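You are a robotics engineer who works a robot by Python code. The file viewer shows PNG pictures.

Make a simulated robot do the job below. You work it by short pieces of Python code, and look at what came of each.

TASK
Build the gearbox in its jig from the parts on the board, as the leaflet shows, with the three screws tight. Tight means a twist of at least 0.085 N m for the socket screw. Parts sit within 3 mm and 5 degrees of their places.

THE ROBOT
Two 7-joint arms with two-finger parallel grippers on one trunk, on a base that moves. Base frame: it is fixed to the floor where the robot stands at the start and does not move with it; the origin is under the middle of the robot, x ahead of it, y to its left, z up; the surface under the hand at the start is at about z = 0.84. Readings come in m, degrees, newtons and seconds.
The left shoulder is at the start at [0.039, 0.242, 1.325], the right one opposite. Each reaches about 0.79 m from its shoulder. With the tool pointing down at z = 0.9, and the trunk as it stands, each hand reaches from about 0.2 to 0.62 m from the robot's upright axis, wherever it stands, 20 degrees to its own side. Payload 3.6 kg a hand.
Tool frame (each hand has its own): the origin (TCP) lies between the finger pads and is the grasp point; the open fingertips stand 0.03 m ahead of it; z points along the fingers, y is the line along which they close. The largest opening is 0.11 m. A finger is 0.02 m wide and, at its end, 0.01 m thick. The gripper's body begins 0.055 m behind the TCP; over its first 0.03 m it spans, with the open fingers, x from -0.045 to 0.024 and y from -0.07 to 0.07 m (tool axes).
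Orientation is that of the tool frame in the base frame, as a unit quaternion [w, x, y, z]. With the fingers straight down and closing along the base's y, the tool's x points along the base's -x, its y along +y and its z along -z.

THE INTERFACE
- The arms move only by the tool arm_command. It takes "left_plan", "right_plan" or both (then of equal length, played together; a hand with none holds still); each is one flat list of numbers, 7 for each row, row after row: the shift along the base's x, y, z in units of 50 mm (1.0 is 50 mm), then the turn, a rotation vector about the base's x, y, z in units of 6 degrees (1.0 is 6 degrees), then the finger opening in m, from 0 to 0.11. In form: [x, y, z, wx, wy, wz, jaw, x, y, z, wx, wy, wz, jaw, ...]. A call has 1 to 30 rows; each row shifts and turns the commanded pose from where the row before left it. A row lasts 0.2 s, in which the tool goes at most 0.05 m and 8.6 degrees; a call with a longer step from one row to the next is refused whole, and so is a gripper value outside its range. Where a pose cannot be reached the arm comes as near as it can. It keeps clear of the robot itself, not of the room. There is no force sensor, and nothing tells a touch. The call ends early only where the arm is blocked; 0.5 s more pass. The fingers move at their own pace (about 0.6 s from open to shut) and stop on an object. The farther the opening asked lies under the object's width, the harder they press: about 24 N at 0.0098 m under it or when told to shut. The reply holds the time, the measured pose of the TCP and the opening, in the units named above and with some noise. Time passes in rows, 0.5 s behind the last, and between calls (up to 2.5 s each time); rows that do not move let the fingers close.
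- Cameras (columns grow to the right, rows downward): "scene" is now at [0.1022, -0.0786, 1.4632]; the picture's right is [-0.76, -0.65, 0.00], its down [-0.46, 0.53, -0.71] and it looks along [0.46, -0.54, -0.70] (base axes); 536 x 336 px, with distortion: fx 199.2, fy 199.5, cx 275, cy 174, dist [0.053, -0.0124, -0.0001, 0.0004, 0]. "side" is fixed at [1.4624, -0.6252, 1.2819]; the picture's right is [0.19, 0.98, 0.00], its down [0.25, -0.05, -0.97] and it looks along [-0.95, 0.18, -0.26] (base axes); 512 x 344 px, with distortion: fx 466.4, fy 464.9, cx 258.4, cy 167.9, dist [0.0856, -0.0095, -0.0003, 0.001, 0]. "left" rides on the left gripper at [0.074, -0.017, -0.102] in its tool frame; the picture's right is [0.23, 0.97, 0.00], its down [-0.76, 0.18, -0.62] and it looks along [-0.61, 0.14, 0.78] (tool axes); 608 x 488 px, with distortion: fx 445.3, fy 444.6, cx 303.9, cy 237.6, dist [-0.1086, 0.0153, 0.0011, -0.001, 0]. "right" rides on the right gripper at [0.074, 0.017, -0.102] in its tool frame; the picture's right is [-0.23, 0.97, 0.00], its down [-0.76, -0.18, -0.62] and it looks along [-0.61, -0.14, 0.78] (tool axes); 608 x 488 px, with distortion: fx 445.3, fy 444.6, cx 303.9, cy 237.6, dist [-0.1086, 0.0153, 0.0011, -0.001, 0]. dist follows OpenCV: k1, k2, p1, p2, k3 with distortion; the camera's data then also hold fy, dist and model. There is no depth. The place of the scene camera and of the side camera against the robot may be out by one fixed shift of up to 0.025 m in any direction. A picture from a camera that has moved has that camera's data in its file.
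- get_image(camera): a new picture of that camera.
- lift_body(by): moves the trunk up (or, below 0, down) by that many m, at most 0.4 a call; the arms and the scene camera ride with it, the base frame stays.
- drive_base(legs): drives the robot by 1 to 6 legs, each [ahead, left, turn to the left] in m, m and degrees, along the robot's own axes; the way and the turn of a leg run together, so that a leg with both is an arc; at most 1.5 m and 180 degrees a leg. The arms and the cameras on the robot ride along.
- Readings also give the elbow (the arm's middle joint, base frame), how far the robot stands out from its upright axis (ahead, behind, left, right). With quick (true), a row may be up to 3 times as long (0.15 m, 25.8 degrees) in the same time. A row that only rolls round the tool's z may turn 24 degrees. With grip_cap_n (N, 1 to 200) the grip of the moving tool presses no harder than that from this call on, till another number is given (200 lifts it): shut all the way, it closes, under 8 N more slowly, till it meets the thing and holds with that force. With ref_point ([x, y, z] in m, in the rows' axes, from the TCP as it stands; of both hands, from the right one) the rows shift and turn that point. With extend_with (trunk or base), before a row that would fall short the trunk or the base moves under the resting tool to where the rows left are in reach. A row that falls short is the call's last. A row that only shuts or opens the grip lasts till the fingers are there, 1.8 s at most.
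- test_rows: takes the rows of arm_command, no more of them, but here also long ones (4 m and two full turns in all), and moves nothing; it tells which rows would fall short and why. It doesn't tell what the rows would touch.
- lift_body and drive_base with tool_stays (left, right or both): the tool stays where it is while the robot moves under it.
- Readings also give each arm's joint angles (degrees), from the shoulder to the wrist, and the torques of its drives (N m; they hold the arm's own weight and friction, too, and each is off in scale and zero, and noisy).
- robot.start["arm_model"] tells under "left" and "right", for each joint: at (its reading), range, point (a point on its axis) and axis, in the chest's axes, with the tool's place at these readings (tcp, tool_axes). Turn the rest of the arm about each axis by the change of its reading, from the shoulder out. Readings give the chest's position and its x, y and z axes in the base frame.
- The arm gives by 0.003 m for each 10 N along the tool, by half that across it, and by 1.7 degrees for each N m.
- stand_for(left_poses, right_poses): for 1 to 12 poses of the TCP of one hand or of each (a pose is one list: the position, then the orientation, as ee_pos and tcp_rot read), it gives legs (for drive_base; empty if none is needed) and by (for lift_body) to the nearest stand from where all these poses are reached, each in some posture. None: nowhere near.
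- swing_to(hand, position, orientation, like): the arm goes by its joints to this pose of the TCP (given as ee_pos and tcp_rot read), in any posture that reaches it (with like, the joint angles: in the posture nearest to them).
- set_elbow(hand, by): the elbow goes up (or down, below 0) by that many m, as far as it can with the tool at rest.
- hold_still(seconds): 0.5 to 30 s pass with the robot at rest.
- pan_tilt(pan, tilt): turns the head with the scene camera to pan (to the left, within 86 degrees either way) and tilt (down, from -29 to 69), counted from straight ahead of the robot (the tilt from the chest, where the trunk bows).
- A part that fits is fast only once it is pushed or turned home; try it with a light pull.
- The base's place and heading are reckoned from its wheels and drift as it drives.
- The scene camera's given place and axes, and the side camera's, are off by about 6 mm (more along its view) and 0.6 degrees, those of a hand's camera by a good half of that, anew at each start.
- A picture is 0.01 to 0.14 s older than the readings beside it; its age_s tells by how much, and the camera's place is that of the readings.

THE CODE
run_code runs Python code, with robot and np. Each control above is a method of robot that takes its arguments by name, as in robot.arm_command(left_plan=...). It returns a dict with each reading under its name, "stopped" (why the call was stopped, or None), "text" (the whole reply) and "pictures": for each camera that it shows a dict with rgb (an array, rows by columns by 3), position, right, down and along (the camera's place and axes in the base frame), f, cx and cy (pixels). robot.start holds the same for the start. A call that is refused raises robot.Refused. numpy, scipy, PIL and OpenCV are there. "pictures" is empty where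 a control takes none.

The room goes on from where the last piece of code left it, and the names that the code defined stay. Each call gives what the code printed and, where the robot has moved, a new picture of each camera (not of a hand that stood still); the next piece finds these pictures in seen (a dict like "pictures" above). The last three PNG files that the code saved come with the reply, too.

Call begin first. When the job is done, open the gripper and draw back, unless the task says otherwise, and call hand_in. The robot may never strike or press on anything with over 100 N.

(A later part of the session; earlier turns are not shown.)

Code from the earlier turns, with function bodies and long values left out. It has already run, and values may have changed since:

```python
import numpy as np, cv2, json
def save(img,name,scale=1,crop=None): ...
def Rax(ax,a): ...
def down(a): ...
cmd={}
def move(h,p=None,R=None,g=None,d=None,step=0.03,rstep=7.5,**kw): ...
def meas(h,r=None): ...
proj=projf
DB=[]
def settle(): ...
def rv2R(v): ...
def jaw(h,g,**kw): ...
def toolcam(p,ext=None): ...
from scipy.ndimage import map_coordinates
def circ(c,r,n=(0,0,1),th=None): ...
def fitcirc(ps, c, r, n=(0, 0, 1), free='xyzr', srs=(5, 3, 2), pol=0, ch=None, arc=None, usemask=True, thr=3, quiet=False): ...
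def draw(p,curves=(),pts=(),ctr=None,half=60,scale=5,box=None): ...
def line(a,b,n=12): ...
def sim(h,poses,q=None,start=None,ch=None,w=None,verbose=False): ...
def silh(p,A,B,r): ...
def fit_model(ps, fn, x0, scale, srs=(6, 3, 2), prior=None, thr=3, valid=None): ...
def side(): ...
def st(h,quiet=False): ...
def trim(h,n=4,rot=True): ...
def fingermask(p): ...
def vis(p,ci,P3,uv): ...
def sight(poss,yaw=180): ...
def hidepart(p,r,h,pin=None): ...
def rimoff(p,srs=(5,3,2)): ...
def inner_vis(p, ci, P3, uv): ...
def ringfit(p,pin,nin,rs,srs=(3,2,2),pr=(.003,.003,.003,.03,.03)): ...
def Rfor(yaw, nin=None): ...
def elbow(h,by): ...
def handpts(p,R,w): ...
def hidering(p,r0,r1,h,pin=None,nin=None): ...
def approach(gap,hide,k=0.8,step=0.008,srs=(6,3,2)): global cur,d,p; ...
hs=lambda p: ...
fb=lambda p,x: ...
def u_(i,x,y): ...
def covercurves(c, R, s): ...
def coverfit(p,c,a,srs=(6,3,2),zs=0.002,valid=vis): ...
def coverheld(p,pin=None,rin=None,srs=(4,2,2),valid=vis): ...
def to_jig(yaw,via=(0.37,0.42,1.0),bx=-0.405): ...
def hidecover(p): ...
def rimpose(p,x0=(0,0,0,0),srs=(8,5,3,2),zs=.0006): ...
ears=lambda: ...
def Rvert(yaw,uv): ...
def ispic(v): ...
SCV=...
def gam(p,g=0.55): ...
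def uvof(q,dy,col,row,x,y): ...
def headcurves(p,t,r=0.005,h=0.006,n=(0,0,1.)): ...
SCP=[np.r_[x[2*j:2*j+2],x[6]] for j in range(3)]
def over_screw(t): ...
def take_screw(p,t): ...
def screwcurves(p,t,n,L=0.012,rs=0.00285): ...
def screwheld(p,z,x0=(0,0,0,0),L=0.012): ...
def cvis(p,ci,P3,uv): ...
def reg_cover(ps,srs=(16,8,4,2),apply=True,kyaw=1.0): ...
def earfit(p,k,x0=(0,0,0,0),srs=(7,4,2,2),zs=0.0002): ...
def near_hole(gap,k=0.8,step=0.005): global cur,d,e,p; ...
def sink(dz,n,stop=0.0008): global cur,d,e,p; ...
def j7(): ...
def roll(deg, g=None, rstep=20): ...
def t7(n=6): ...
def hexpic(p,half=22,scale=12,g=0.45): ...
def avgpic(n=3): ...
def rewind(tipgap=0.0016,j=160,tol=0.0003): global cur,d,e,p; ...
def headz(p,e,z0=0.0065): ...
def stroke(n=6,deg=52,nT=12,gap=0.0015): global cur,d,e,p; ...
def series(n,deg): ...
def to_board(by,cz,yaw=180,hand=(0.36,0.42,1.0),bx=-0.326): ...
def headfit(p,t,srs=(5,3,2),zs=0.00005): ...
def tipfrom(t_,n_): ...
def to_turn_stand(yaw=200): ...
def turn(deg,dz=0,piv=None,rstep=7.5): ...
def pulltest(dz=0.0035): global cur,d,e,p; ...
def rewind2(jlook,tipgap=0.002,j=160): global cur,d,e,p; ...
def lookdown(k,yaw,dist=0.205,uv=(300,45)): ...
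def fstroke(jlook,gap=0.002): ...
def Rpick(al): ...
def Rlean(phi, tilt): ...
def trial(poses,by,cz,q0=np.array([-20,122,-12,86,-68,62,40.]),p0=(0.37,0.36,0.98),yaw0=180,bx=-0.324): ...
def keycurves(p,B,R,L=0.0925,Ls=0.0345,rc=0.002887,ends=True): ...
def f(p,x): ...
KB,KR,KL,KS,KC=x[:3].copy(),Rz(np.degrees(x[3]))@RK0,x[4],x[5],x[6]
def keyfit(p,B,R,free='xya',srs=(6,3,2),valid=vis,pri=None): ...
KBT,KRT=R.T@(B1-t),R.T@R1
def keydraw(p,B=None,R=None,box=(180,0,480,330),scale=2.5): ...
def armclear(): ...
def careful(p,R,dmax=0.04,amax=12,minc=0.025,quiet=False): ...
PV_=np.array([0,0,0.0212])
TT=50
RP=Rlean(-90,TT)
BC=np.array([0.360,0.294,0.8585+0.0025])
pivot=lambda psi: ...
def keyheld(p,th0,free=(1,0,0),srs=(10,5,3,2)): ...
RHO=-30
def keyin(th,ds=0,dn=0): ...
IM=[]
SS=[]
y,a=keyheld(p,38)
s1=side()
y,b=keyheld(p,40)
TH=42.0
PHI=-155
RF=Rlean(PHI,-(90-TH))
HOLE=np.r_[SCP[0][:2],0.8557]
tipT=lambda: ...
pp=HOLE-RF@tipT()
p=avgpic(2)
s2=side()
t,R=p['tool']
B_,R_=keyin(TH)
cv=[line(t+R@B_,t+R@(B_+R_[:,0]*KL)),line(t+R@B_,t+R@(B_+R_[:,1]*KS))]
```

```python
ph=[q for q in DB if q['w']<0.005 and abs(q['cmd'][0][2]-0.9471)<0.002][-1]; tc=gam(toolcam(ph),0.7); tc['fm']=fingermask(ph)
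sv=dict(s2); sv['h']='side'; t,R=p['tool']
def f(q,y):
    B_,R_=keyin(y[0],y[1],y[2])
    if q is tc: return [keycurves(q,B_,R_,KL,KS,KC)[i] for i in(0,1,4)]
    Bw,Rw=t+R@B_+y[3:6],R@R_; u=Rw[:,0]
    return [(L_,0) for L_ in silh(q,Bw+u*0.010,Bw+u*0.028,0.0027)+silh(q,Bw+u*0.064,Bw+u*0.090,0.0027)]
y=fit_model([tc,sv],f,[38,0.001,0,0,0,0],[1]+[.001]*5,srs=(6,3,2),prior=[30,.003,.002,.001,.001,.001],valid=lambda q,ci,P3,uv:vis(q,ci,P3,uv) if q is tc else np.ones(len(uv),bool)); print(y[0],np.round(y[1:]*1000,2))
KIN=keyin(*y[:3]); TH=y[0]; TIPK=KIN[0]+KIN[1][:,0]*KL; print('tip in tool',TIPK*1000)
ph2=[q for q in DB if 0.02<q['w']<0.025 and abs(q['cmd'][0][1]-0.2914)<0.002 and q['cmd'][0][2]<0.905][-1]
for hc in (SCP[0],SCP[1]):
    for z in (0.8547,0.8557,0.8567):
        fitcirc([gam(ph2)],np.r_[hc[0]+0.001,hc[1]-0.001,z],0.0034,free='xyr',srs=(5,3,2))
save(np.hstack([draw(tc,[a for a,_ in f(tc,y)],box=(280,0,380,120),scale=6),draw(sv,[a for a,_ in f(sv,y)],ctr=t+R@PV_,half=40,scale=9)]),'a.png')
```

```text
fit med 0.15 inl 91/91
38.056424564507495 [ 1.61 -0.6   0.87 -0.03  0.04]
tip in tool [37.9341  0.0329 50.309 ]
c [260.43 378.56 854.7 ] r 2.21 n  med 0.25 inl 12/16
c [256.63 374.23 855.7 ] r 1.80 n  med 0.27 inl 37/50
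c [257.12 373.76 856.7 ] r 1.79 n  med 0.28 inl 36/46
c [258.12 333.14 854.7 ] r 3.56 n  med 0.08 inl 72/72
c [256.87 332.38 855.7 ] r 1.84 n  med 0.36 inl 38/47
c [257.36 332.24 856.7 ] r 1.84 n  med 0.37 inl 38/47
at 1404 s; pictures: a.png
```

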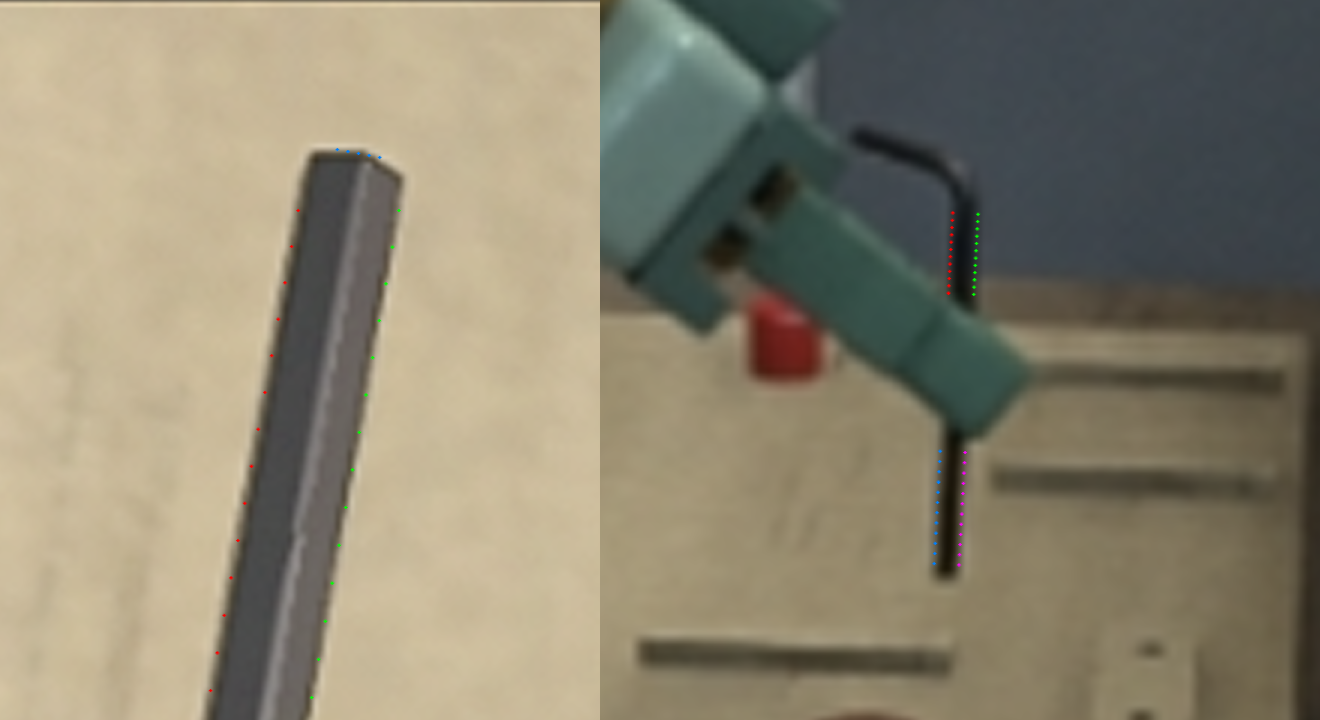

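```python
out=[]
for q in SCV[:3]:
    g=gam(q,0.7); t=headfit(q,SCP[1].copy(),(4,2,2))
    v=(q['position']-t)[:2]; a0=np.arctan2(v[1],v[0]); th=a0+np.radians(np.linspace(-70,70,20))
    f=lambda p,y:[(np.r_[t[:2],y[0]]+0.00355*np.stack([np.cos(th),np.sin(th),0*th],1),0)]
    for z0 in (0.853,0.856):
        y=fit_model([g],f,[z0],[.001],srs=(5,3,2)); print(z0,y)
    out.append(draw(gam(q,0.5),[f(q,y)[0][0]],ctr=np.r_[t[:2],0.858],half=40,scale=7))
save(np.hstack(out),'a.png')
save(np.hstack([draw(gam(ph2,0.7),[],box=(0,30,260,180),scale=4),draw(gam(SCV[0],0.7),[],box=(380,100,530,250),scale=4)]),'b.png')
```

```text
fit med 0.14 inl 63/63
head [255.76 332.32 867.91] rel [-27.79   1.43 -40.92]
fit med 0.47 inl 11/16
0.853 [0.8524]
fit med 0.28 inl 19/19
0.856 [0.8568]
fit med 0.08 inl 61/62
head [254.67 333.7  867.92] rel [-10.77   1.85 -45.68]
fit med 0.06 inl 20/20
0.853 [0.8569]
fit med 0.06 inl 20/20
0.856 [0.8569]
fit med 0.13 inl 63/63
head [254.29 333.11 867.91] rel [-13.05  12.68 -47.29]
fit med 0.07 inl 20/20
0.853 [0.857]
fit med 0.07 inl 20/20
0.856 [0.857]
at 1404 s; pictures: a.png, b.png
```

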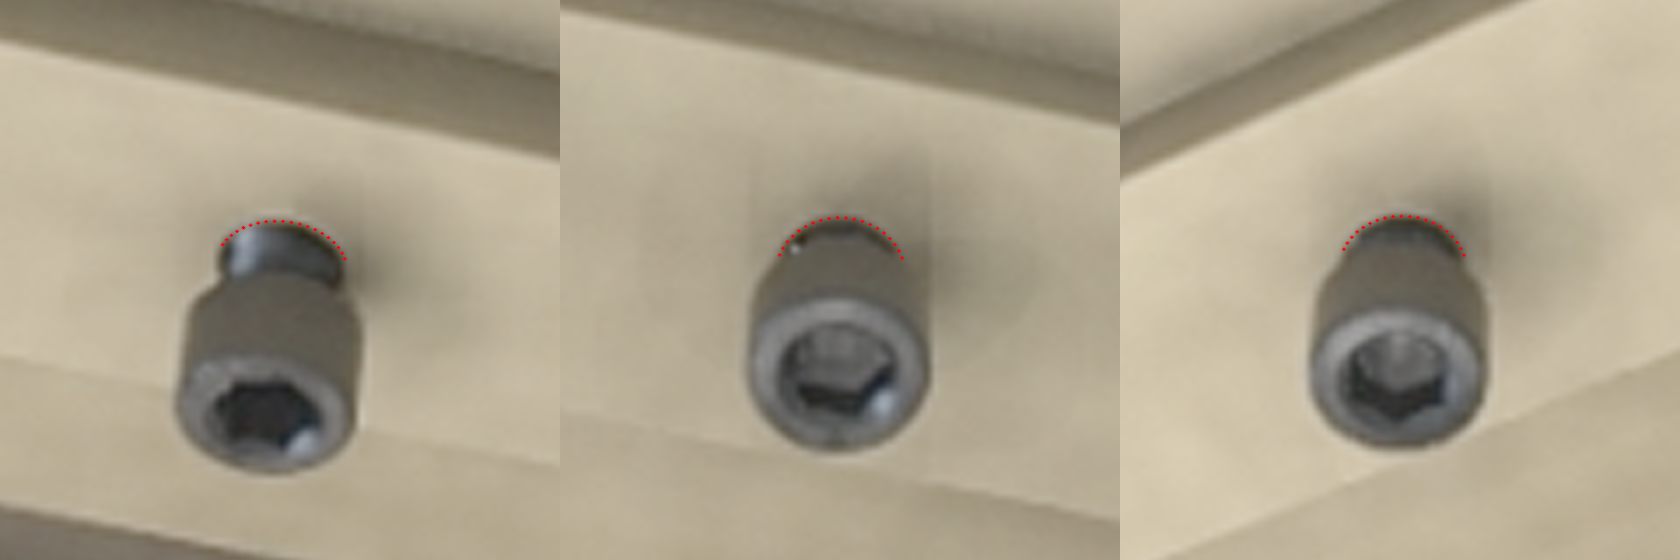

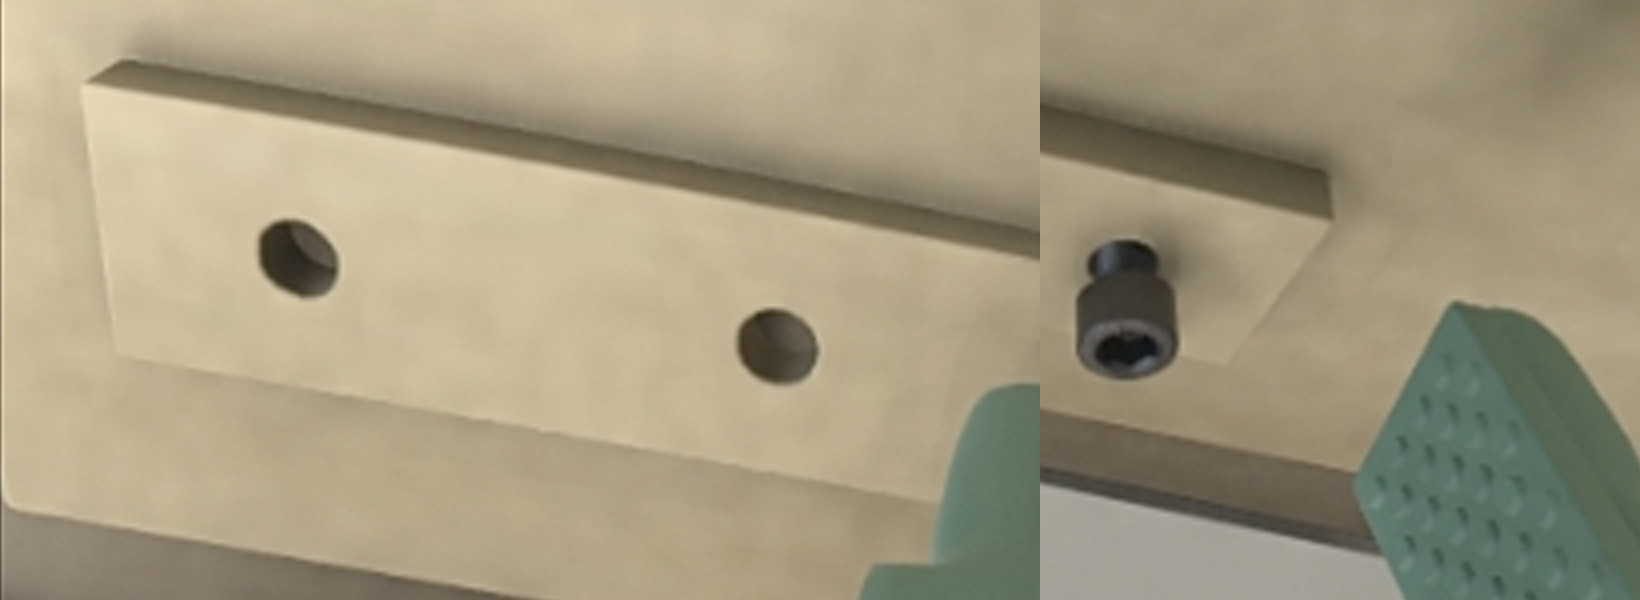

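```python
ZS=0.8568; HOLES=[np.r_[s[:2],ZS] for s in SCP]; HOLE=HOLES[0]
RF=Rlean(PHI,-(90-TH)); print(RF@KIN[1][:,0]); trim('left',2,rot=False)
pp=HOLE-RF@TIPK
careful(pp+[0.01,0,0.03],RF,dmax=0.02); careful(pp+[0,0,0.006],RF,dmax=0.015); settle(); st('left'); p=avgpic(3)
def sideavg(n=4):
    ps=[side() for _ in range(n)]; q=dict(ps[0]); q['rgb']=np.mean([a['rgb'] for a in ps],0).astype(np.uint8); q['h']='side'; return q
s2=sideavg(); t,R=p['tool']; tp=t+R@TIPK
save(np.hstack([draw(gam(p,0.7),[circ(h,0.0035) for h in HOLES]+[circ(tp,0.0028)],box=(280,-10,600,150),scale=3.5),draw(s2,[circ(h,0.0035,th=np.arange(0,6.28,0.6)) for h in HOLES]+[circ(tp,0.0028,th=np.arange(0,6.28,0.8))],ctr=HOLE,half=20,scale=14)]),'a.png')
```

```text
[-0.0006 -0.0024 -1.    ]
trim [ 1.9  2.  -0. ] [-0.  0.  0.] 2
   [ 20 106 -67  75 -45 102   3] elbow [0.21 0.52 1.27] clear 0.084
   [ 20 106 -69  77 -42  99   3] elbow [0.22 0.52 1.26] clear 0.080
   [ 20 104 -70  78 -41  97   3] elbow [0.22 0.52 1.26] clear 0.073
   [ 19 103 -71  78 -41  95   4] elbow [0.22 0.52 1.25] clear 0.065
left p [0.267  0.3799 0.9226] err mm [-2.4 -0.2 -1.1] rot [ 0.11 -0.13  0.24] w 0.0041 J [19.4, 103.3, -70.7, 78.1, -40.7, 95.2, 3.5] t 1406.7
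at 1407 s; pictures: scene, left, side, a.png
```

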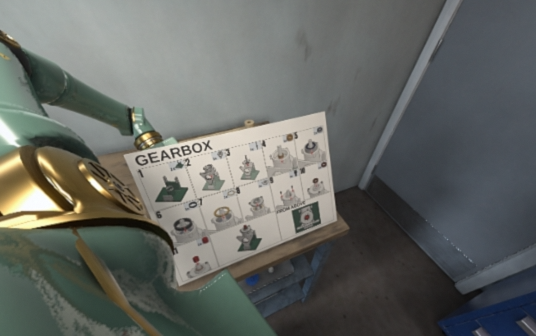

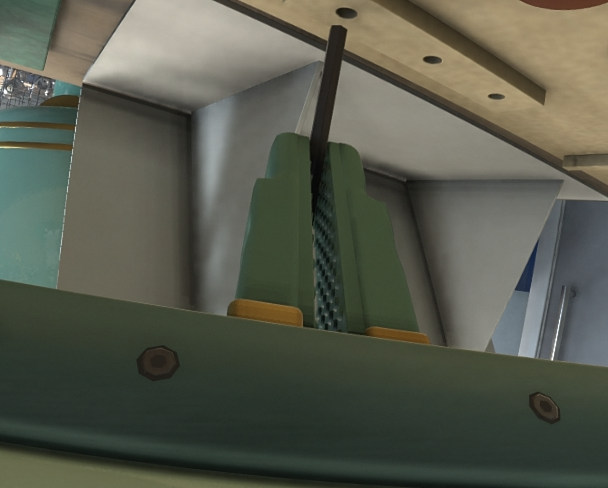

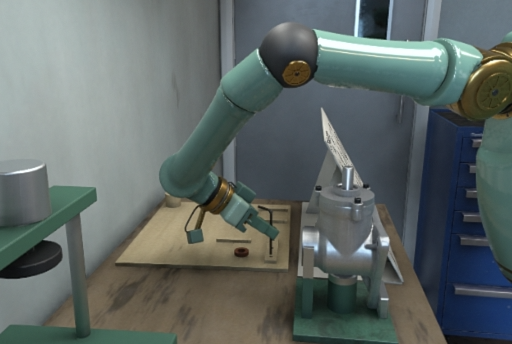

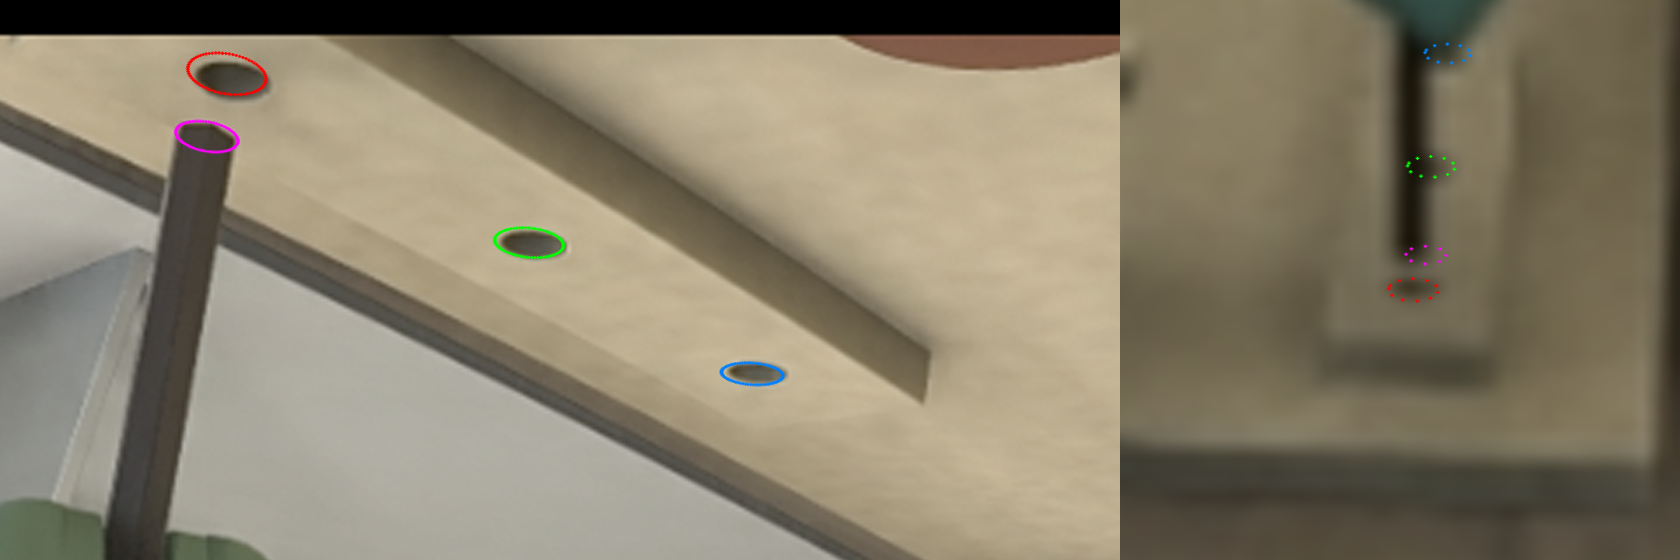

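```python
def stripfit(p,srs=(4,2,2),use=(0,1,2)):
    q=gam(p,0.8); t,R=p['tool']; tp=t+R@TIPK; uvt=proj(p,line(tp-[0,0,0.001],tp+[0,0,0.04],40))
    def val(p_,ci,P3,uv): return np.linalg.norm(uv[:,None]-uvt[None],axis=2).min(1)>10.5
    f=lambda p_,y:[(circ(HOLES[j]+y[:3]+np.cross([0,0,y[4]],HOLES[j]-HOLES[0]),y[3]),1) for j in use]
    y=fit_model([q],f,[0,0,0,0.0034,0],[.001]*4+[.01],srs=srs,prior=[.003,.003,.001,.0005,.003],valid=val); d=HOLES[0]+y[:3]-tp
    print('strip',np.round(y*1000,2),'hole - tip',np.round(d*1000,2)); return d,[a for a,_ in f(q,y)]+[circ(tp,0.0028)]
def sidex(s,z0=0.864,z1=0.873,yy=None):
    # X of the dark upright bar between two heights, and of the hole, in the side picture
    g=s['rgb'].astype(float).mean(2); xs=np.arange(-0.007,0.0071,0.0002); yy=HOLE[1] if yy is None else yy
    def cen(z):
        uv=proj(s,np.stack([HOLE[0]+xs,np.full_like(xs,yy),np.full_like(xs,z)],1)); v=map_coordinates(g,[uv[:,1],uv[:,0]],order=3); w=np.clip(min(v[:5].mean(),v[-5:].mean())-v,0,None)**2; return (w*xs).sum()/w.sum()
    return np.mean([cen(z) for z in np.linspace(z0,z1,6)]),cen(ZS)
d,cur=stripfit(p); kx,hx=sidex(s2,0.864,0.870); print('side: key',kx*1000,'hole',hx*1000,'hole-key',(hx-kx)*1000); HX=hx
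```

```text
fit med 0.09 inl 210/211
strip [-1.92 -2.07 -0.94  3.34 15.35] hole - tip [-0.18 -1.84 -6.28]
side: key 0.3872408511417643 hole 0.1920372034538181 hole-key -0.19520364768794624
at 1407 s; pictures: none, as the robot has not moved
```

```python
def keystep(gap,k=0.9):
    global p,d,cur,s2
    move('left',d=[d[0]*k,d[1]*k,d[2]+gap],step=0.002); settle(); st('left'); p=avgpic(3); d,cur=stripfit(p); s2=sideavg(); kx,_=sidex(s2,0.863,0.869,yy=HOLE[1]-d[1]); print('side hole-key X %.2f'%((HX-kx)*1000))
keystep(0.003); keystep(0.0012)
save(np.hstack([draw(gam(p,0.7),cur,box=(300,0,380,60),scale=10),draw(s2,[],ctr=HOLE,half=20,scale=15)]),'a.png')
```

```text
left p [0.2679 0.3795 0.9197] err mm [-1.3  1.1 -0.7] rot [ 0.11 -0.13  0.24] w 0.0041 J [19.3, 102.9, -70.6, 78.1, -40.6, 94.7, 3.7] t 1407.9
fit med 0.09 inl 194/195
strip [-0.92 -1.85 -1.14  3.32 13.36] hole - tip [ 1.01 -0.64 -3.28]
side hole-key X 0.80
left p [0.2674 0.378  0.9176] err mm [-2.8  0.2 -0.7] rot [ 0.11 -0.13  0.24] w 0.0041 J [19.3, 102.5, -70.6, 77.6, -40.7, 94.9, 3.6] t 1409.2
fit med 0.09 inl 167/168
strip [-1.6  -2.53 -1.05  3.32 10.39] hole - tip [ 0.21 -1.02 -1.02]
side hole-key X -0.01
at 1409 s; pictures: scene, left, side, a.png
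```

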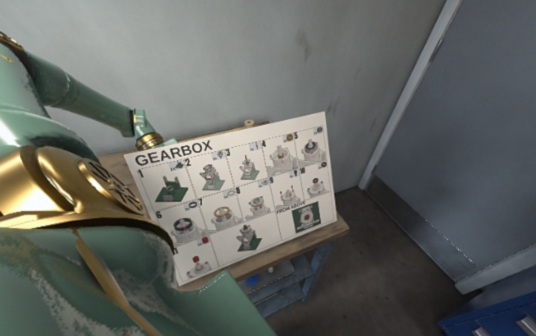

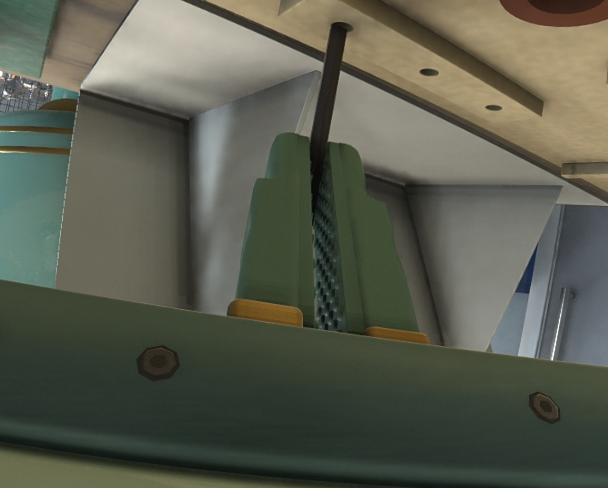

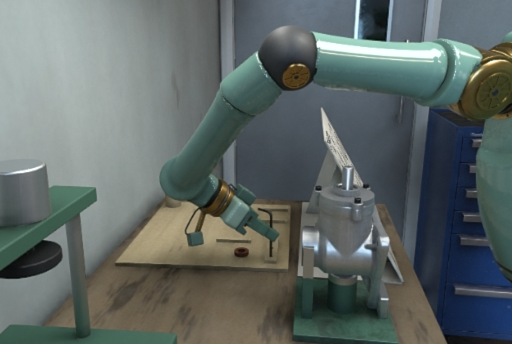

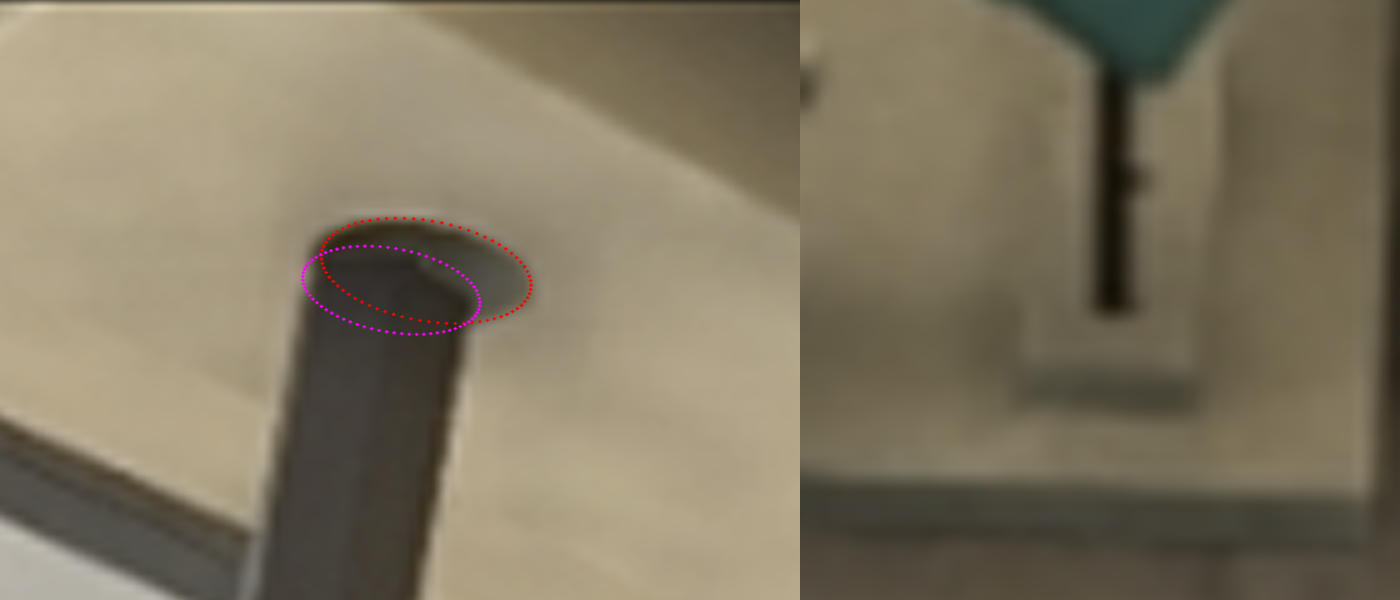

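```python
for it in range(6):
    if np.linalg.norm(d[:2])<0.00038: break
    keystep(max(0.0009,-d[2]) if -d[2]<0.0016 else 0.001,k=0.7)
if np.linalg.norm(d[:2])<0.00045:
    z0=d[2]; tot=0
    for i in range(3):
        move('left',d=[0,0,-0.0015],step=0.001); settle(); tot+=0.0015; p=avgpic(2); d,cur=stripfit(p); print('  lag %.2f'%((z0+tot-d[2])*1000))
        if z0+tot-d[2]>0.0016: break
save(np.hstack([draw(gam(p,0.7),cur,box=(300,0,380,60),scale=10),draw(sideavg(),[],ctr=HOLE,half=20,scale=15)]),'a.png')
```

```text
left p [0.2674 0.3775 0.9191] err mm [-3.   0.4  0.8] rot [ 0.11 -0.13  0.24] w 0.0041 J [19.3, 102.6, -70.4, 77.8, -40.8, 94.8, 3.8] t 1410.2
fit med 0.11 inl 164/165
strip [-1.74 -2.1  -0.66  3.32 13.8 ] hole - tip [ 0.22  0.27 -1.67]
side hole-key X 0.24
fit med 0.07 inl 162/163
strip [-1.44 -2.53 -0.6   3.32 16.42] hole - tip [-0.02  0.63  0.1 ]
  lag -0.28
fit med 0.09 inl 164/165
strip [-1.43 -1.89 -1.81  3.33 17.37] hole - tip [-0.45  0.63  1.37]
  lag -0.05
fit med 0.10 inl 166/167
strip [-2.32 -2.08 -1.42  3.31 16.37] hole - tip [-0.46  0.87  3.02]
  lag -0.19
at 1413 s; pictures: scene, left, side, a.png
```

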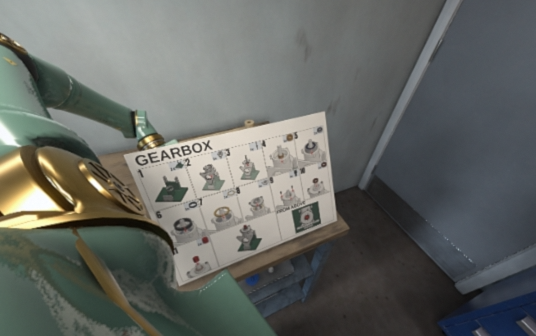

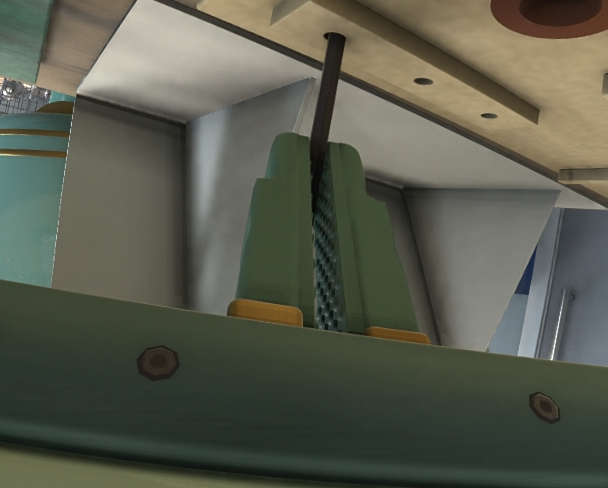

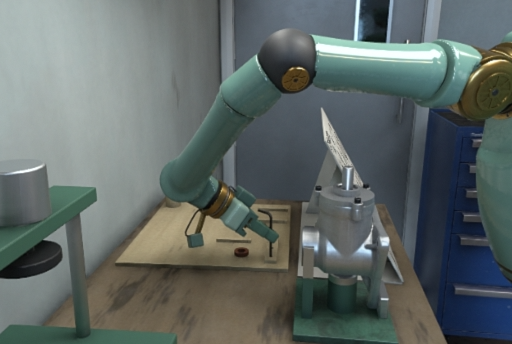

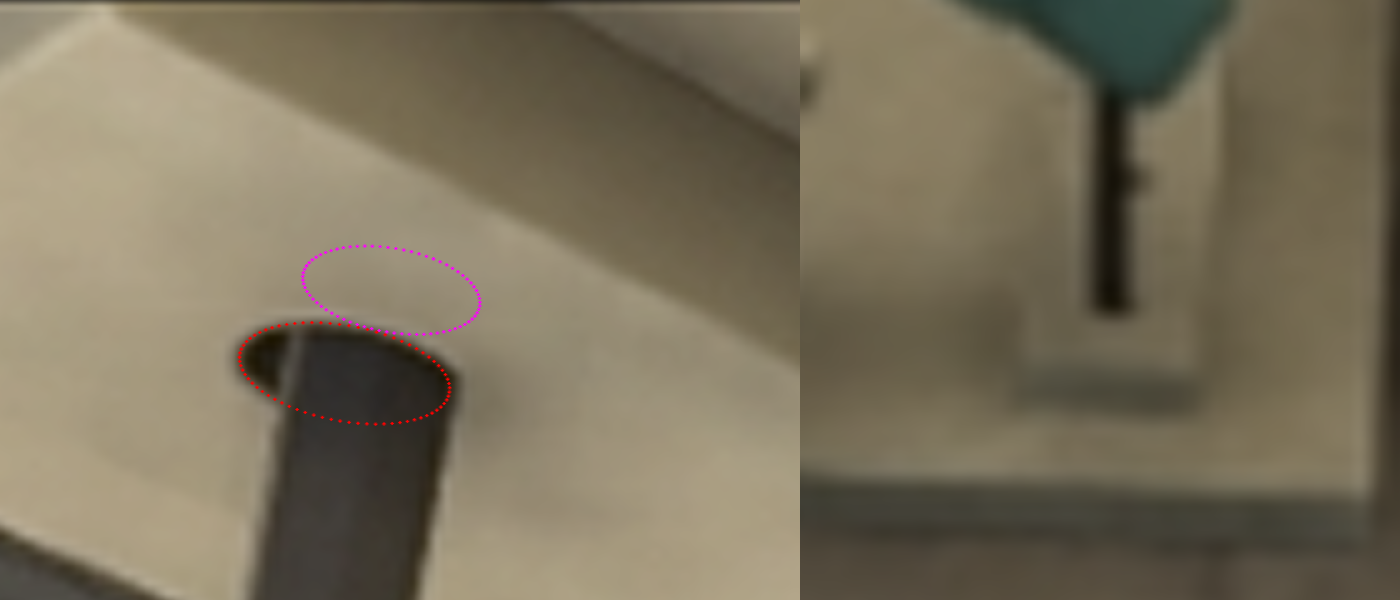

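```python
move('left',d=[-0.0002,0.0006,-0.0015],step=0.001); settle(); p=avgpic(2); d,cur=stripfit(p); z0=d[2]; tot=0
for i in range(4):
    move('left',d=[0,0,-0.0012],step=0.001); settle(); tot+=0.0012; p=avgpic(2); d,cur=stripfit(p); print('  lag %.2f'%((z0+tot-d[2])*1000))
    if z0+tot-d[2]>0.001: break
FIX0=(cmd['left'][0].copy(),cmd['left'][1].copy())
SD=RF@KIN[1][:,1]; SD[2]=0; SD/=np.linalg.norm(SD); LAX=np.cross([0,0,1.],SD); print(SD)
def rot_about(c,ax,deg,n=4,dz=0):
    for i in range(n):
        Q=rv2R(ax*np.radians(deg/n)); move('left',c+Q@(cmd['left'][0]-c)+[0,0,dz/n],Q@cmd['left'][1],step=0.002)
cc=cmd['left'][0]+RF@TIPK+[0,0,0.0045]
rot_about(cc,LAX,7,dz=0.0008); settle(); st('left'); p=avgpic(2); d,cur=stripfit(p); a=draw(sideavg(),[],ctr=HOLE+[0,0,0.04],half=35,scale=9)
FIX1=(cmd['left'][0].copy(),cmd['left'][1].copy())
jaw('left',0.009); settle(); b=draw(sideavg(),[],ctr=HOLE+[0,0,0.04],half=35,scale=9)
jaw('left',0.015); settle(); c_=draw(sideavg(),[],ctr=HOLE+[0,0,0.04],half=35,scale=9); st('left')
save(np.hstack([a,b,c_]),'a.png')
```

```text
fit med 0.09 inl 158/159
strip [-1.19 -2.67 -1.26  3.33 16.15] hole - tip [-0.63  0.08  4.3 ]
fit med 0.09 inl 164/165
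strip [-2.02 -2.83 -0.91  3.33 16.85] hole - tip [-0.71  0.37  5.03]
  lag 0.47
fit med 0.12 inl 158/159
strip [-1.56 -1.6  -1.27  3.28 18.47] hole - tip [-0.55 -0.03  6.5 ]
  lag 0.20
fit med 0.08 inl 155/156
strip [-1.83 -2.62 -0.79  3.3  14.17] hole - tip [-0.76 -0.74  6.91]
  lag 0.99
fit med 0.09 inl 155/156
strip [-1.56 -2.7  -0.66  3.33 13.35] hole - tip [-0.6  -0.63  7.02]
  lag 2.07
[ 0.8198 -0.5726  0.    ]
left p [0.2738 0.3731 0.908 ] err mm [-2.  -0.7  1.1] rot [0.08 0.06 0.28] w 0.0041 J [18.5, 95.8, -65.8, 68.8, -50.5, 106.4, 5.8] t 1421.8
fit med 0.10 inl 159/160
strip [-2.02 -2.62 -0.96  3.31 16.06] hole - tip [-0.06 -0.44  6.86]
left p [0.2747 0.3742 0.9066] err mm [-1.   0.4 -0.3] rot [0.08 0.06 0.28] w 0.0145 J [18.5, 95.6, -65.8, 68.7, -50.5, 106.3, 5.9] t 1423.9
at 1424 s; pictures: scene, left, side, a.png
```

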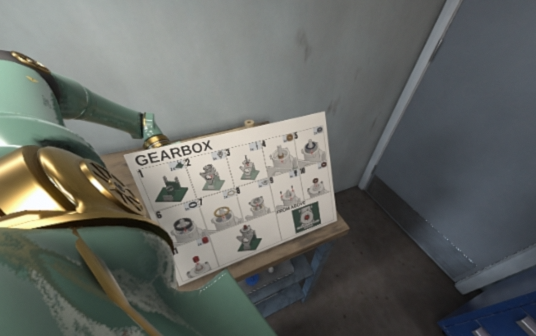

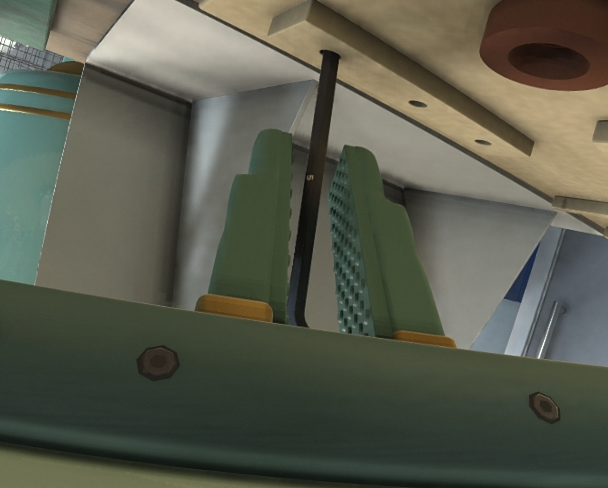

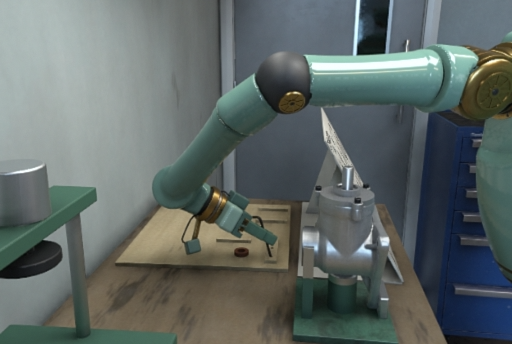

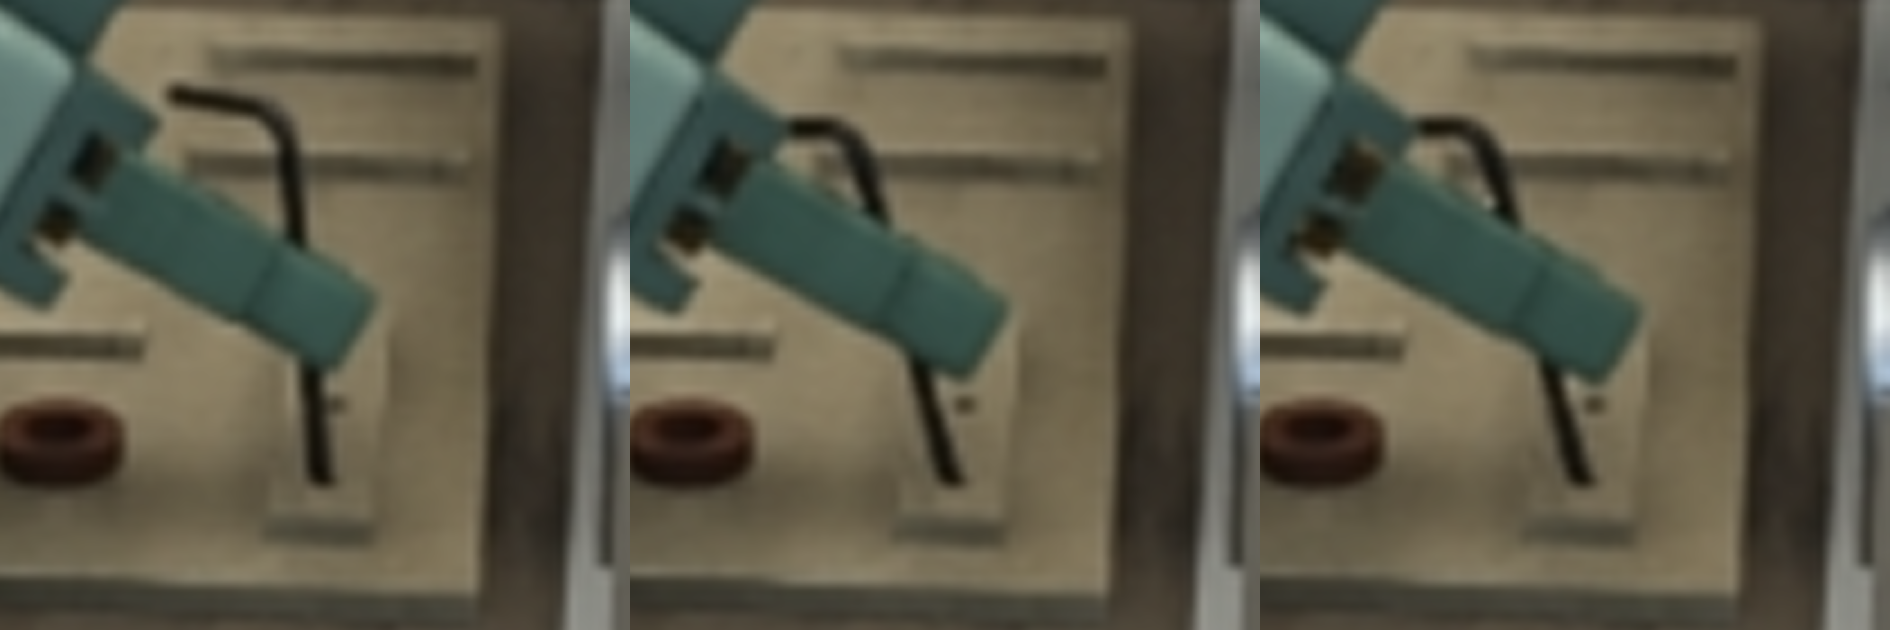

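```python
def keystand(ps,x0,srs=(6,3,2),hc=None,parts=(0,1,2,3)):
    # key standing in the hole: x = lean x, lean y, spin, hole shift x,y
    hc=HOLE if hc is None else hc
    def pose(x):
        up=np.array([x[0],x[1],1.]); up/=np.linalg.norm(up); v=np.array([np.cos(x[2]),np.sin(x[2]),0]); v-=up*(v@up); v/=np.linalg.norm(v)
        c=hc+[x[3],x[4],-0.0033]; return c+up*(KL-0.0031),np.stack([-up,v,np.cross(-up,v)],1)
    def f(q,x):
        B_,R_=pose(x); k=[i for i,v in enumerate(ps) if v is q][0]; B_=B_+x[5+3*k:8+3*k]; cs=keycurves(q,B_,R_,KL-0.008,KS,KC,ends=False); return [cs[i] for i in parts]
    def val(q,ci,P3,uv):
        if q['h']=='left': return vis(q,ci,P3,uv)
        return q['ok'](P3) if 'ok' in q else np.ones(len(uv),bool)
    n=len(ps); x=fit_model(ps,f,np.r_[x0[:5],np.zeros(3*n)],[.02]*3+[.001]*(2+3*n),srs=srs,prior=[.3,.3,.6,.002,.002]+[.0005]*(3*n),valid=val)
    print('lean %.1f toward %.0f spin %.1f'%(np.degrees(np.arctan(np.hypot(*x[:2]))),np.degrees(np.arctan2(x[1],x[0])),np.degrees(x[2])),np.round(x[3:]*1000,1)); return x,pose(x),f
def twoview(x0):
    p=gam(avgpic(2),0.6); s=sideavg(); s['ok']=lambda P3:(P3[:,2]<0.882)|(P3[:,2]>0.92)
    x,ps_,f=keystand([p,s],x0,parts=(0,1)); return x,ps_,np.hstack([draw(p,[a for a,_ in f(p,x)],box=(230,20,400,330),scale=2),draw(s,[a for a,_ in f(s,x)],ctr=HOLE+[0,0,0.04],half=31,scale=10)])
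x,kp,a=twoview([0.27,-0.05,np.radians(-35),-0.0012,-0.002])
move('left',d=-cmd['left'][1][:,2]*0.004,step=0.001); settle(); x,kp,b=twoview(x)
save(np.hstack([a,b]),'a.png')
```

```text
fit med 0.19 inl 53/69
lean 15.1 toward -14 spin -21.0 [-0.1 -0.  -0.1  0.1  0.   0.1  0.  -0. ]
fit med 0.07 inl 101/102
lean 14.2 toward -4 spin -21.5 [ 0.2 -1.1  0.  -0.1 -0.   0.  -0.  -0. ]
at 1426 s; pictures: scene, left, side, a.png
```

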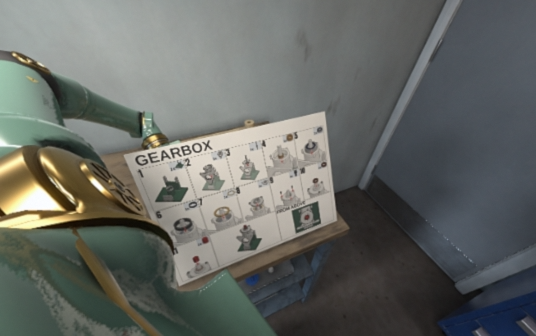

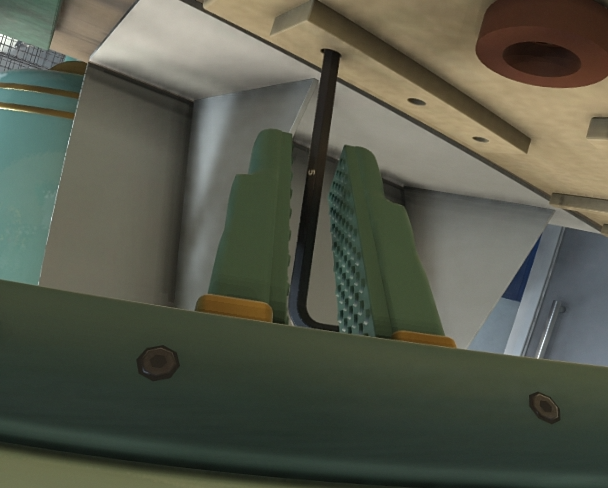

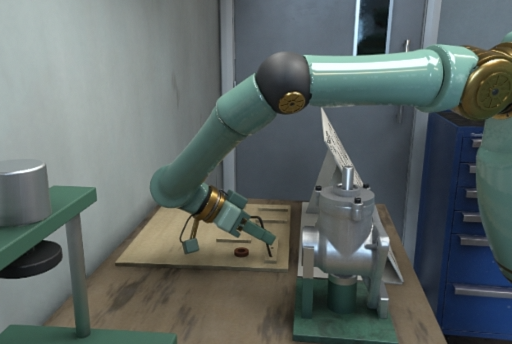

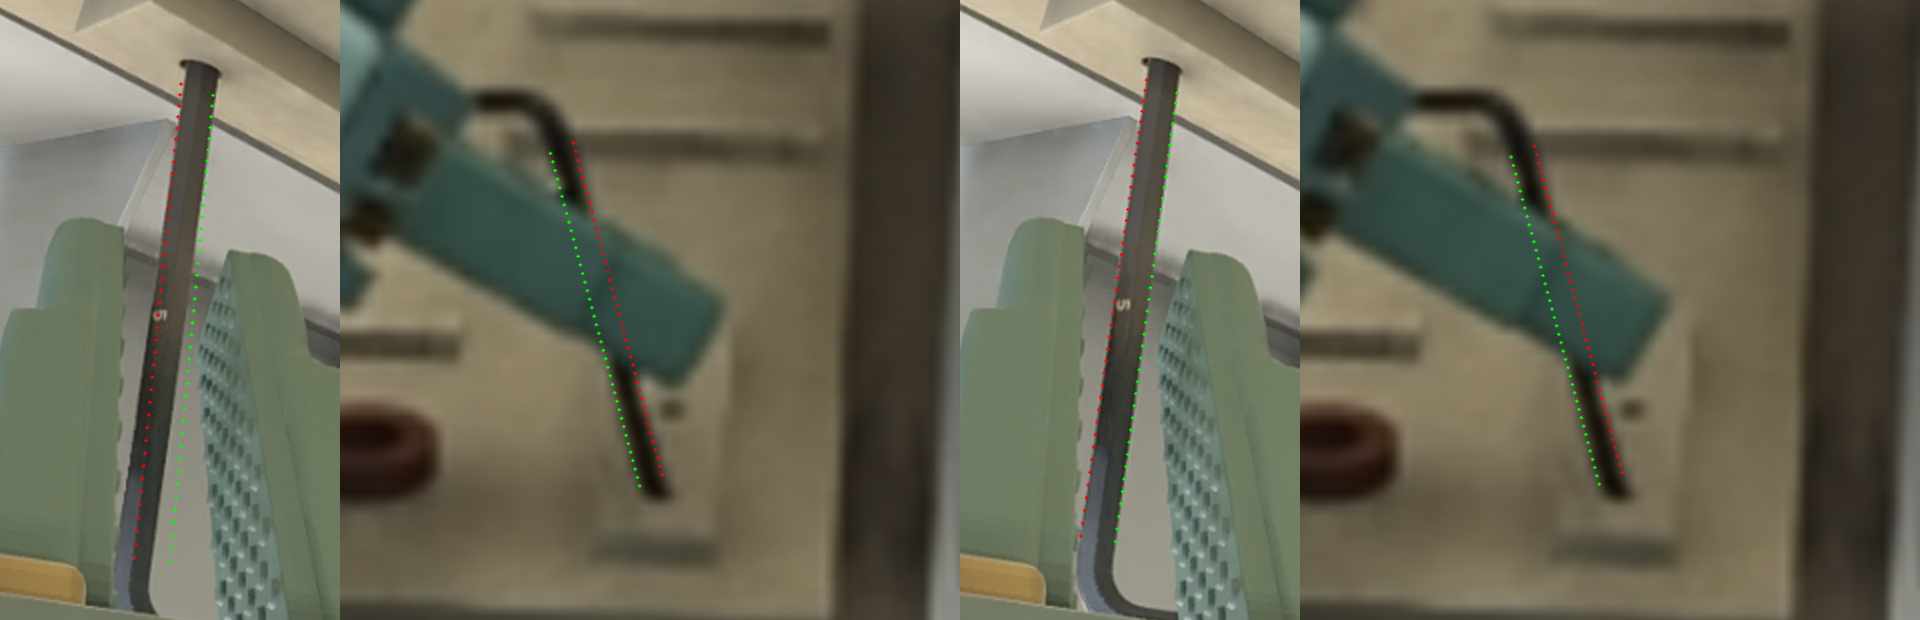

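```python
zt=cmd['left'][1][:,2].copy()
move('left',d=-zt*0.012,step=0.003); settle(); a=draw(sideavg(2),[],ctr=HOLE+[0,0,0.04],half=31,scale=10)
move('left',d=-zt*0.04,step=0.005); settle(); st('left')
p=gam(avgpic(2),0.6); jaw('left',0.06); p=gam(avgpic(2),0.6); s=sideavg()
x,kp,f=keystand([p,s],np.r_[x[:2],np.radians(-30),x[3:5]],srs=(8,4,2,2))
save(np.hstack([a,draw(p,[a for a,_ in f(p,x)],box=(200,0,510,310),scale=2),draw(s,[a for a,_ in f(s,x)],ctr=HOLE+[0,0,0.04],half=31,scale=10)]),'a.png'); print(kp)
```

```text
left p [0.3178 0.3898 0.9378] err mm [-1.2 -0.3 -0.7] rot [0.07 0.18 0.18] w 0.0145 J [19.4, 93.1, -60.7, 54.6, -64.7, 125.2, -3.8] t 1429.6
fit med 0.09 inl 198/201
lean 14.4 toward -10 spin -28.4 [ 0.1 -0.9  0.3 -0.1  2.7 -0.4  0.1 -0.9]
(array([0.2768, 0.3686, 0.9402]), array([[-0.2458,  0.8456, -0.4738],
       [ 0.0419, -0.4791, -0.8768],
       [-0.9684, -0.2354,  0.0824]]))
at 1431 s; pictures: scene, left, side, a.png
```

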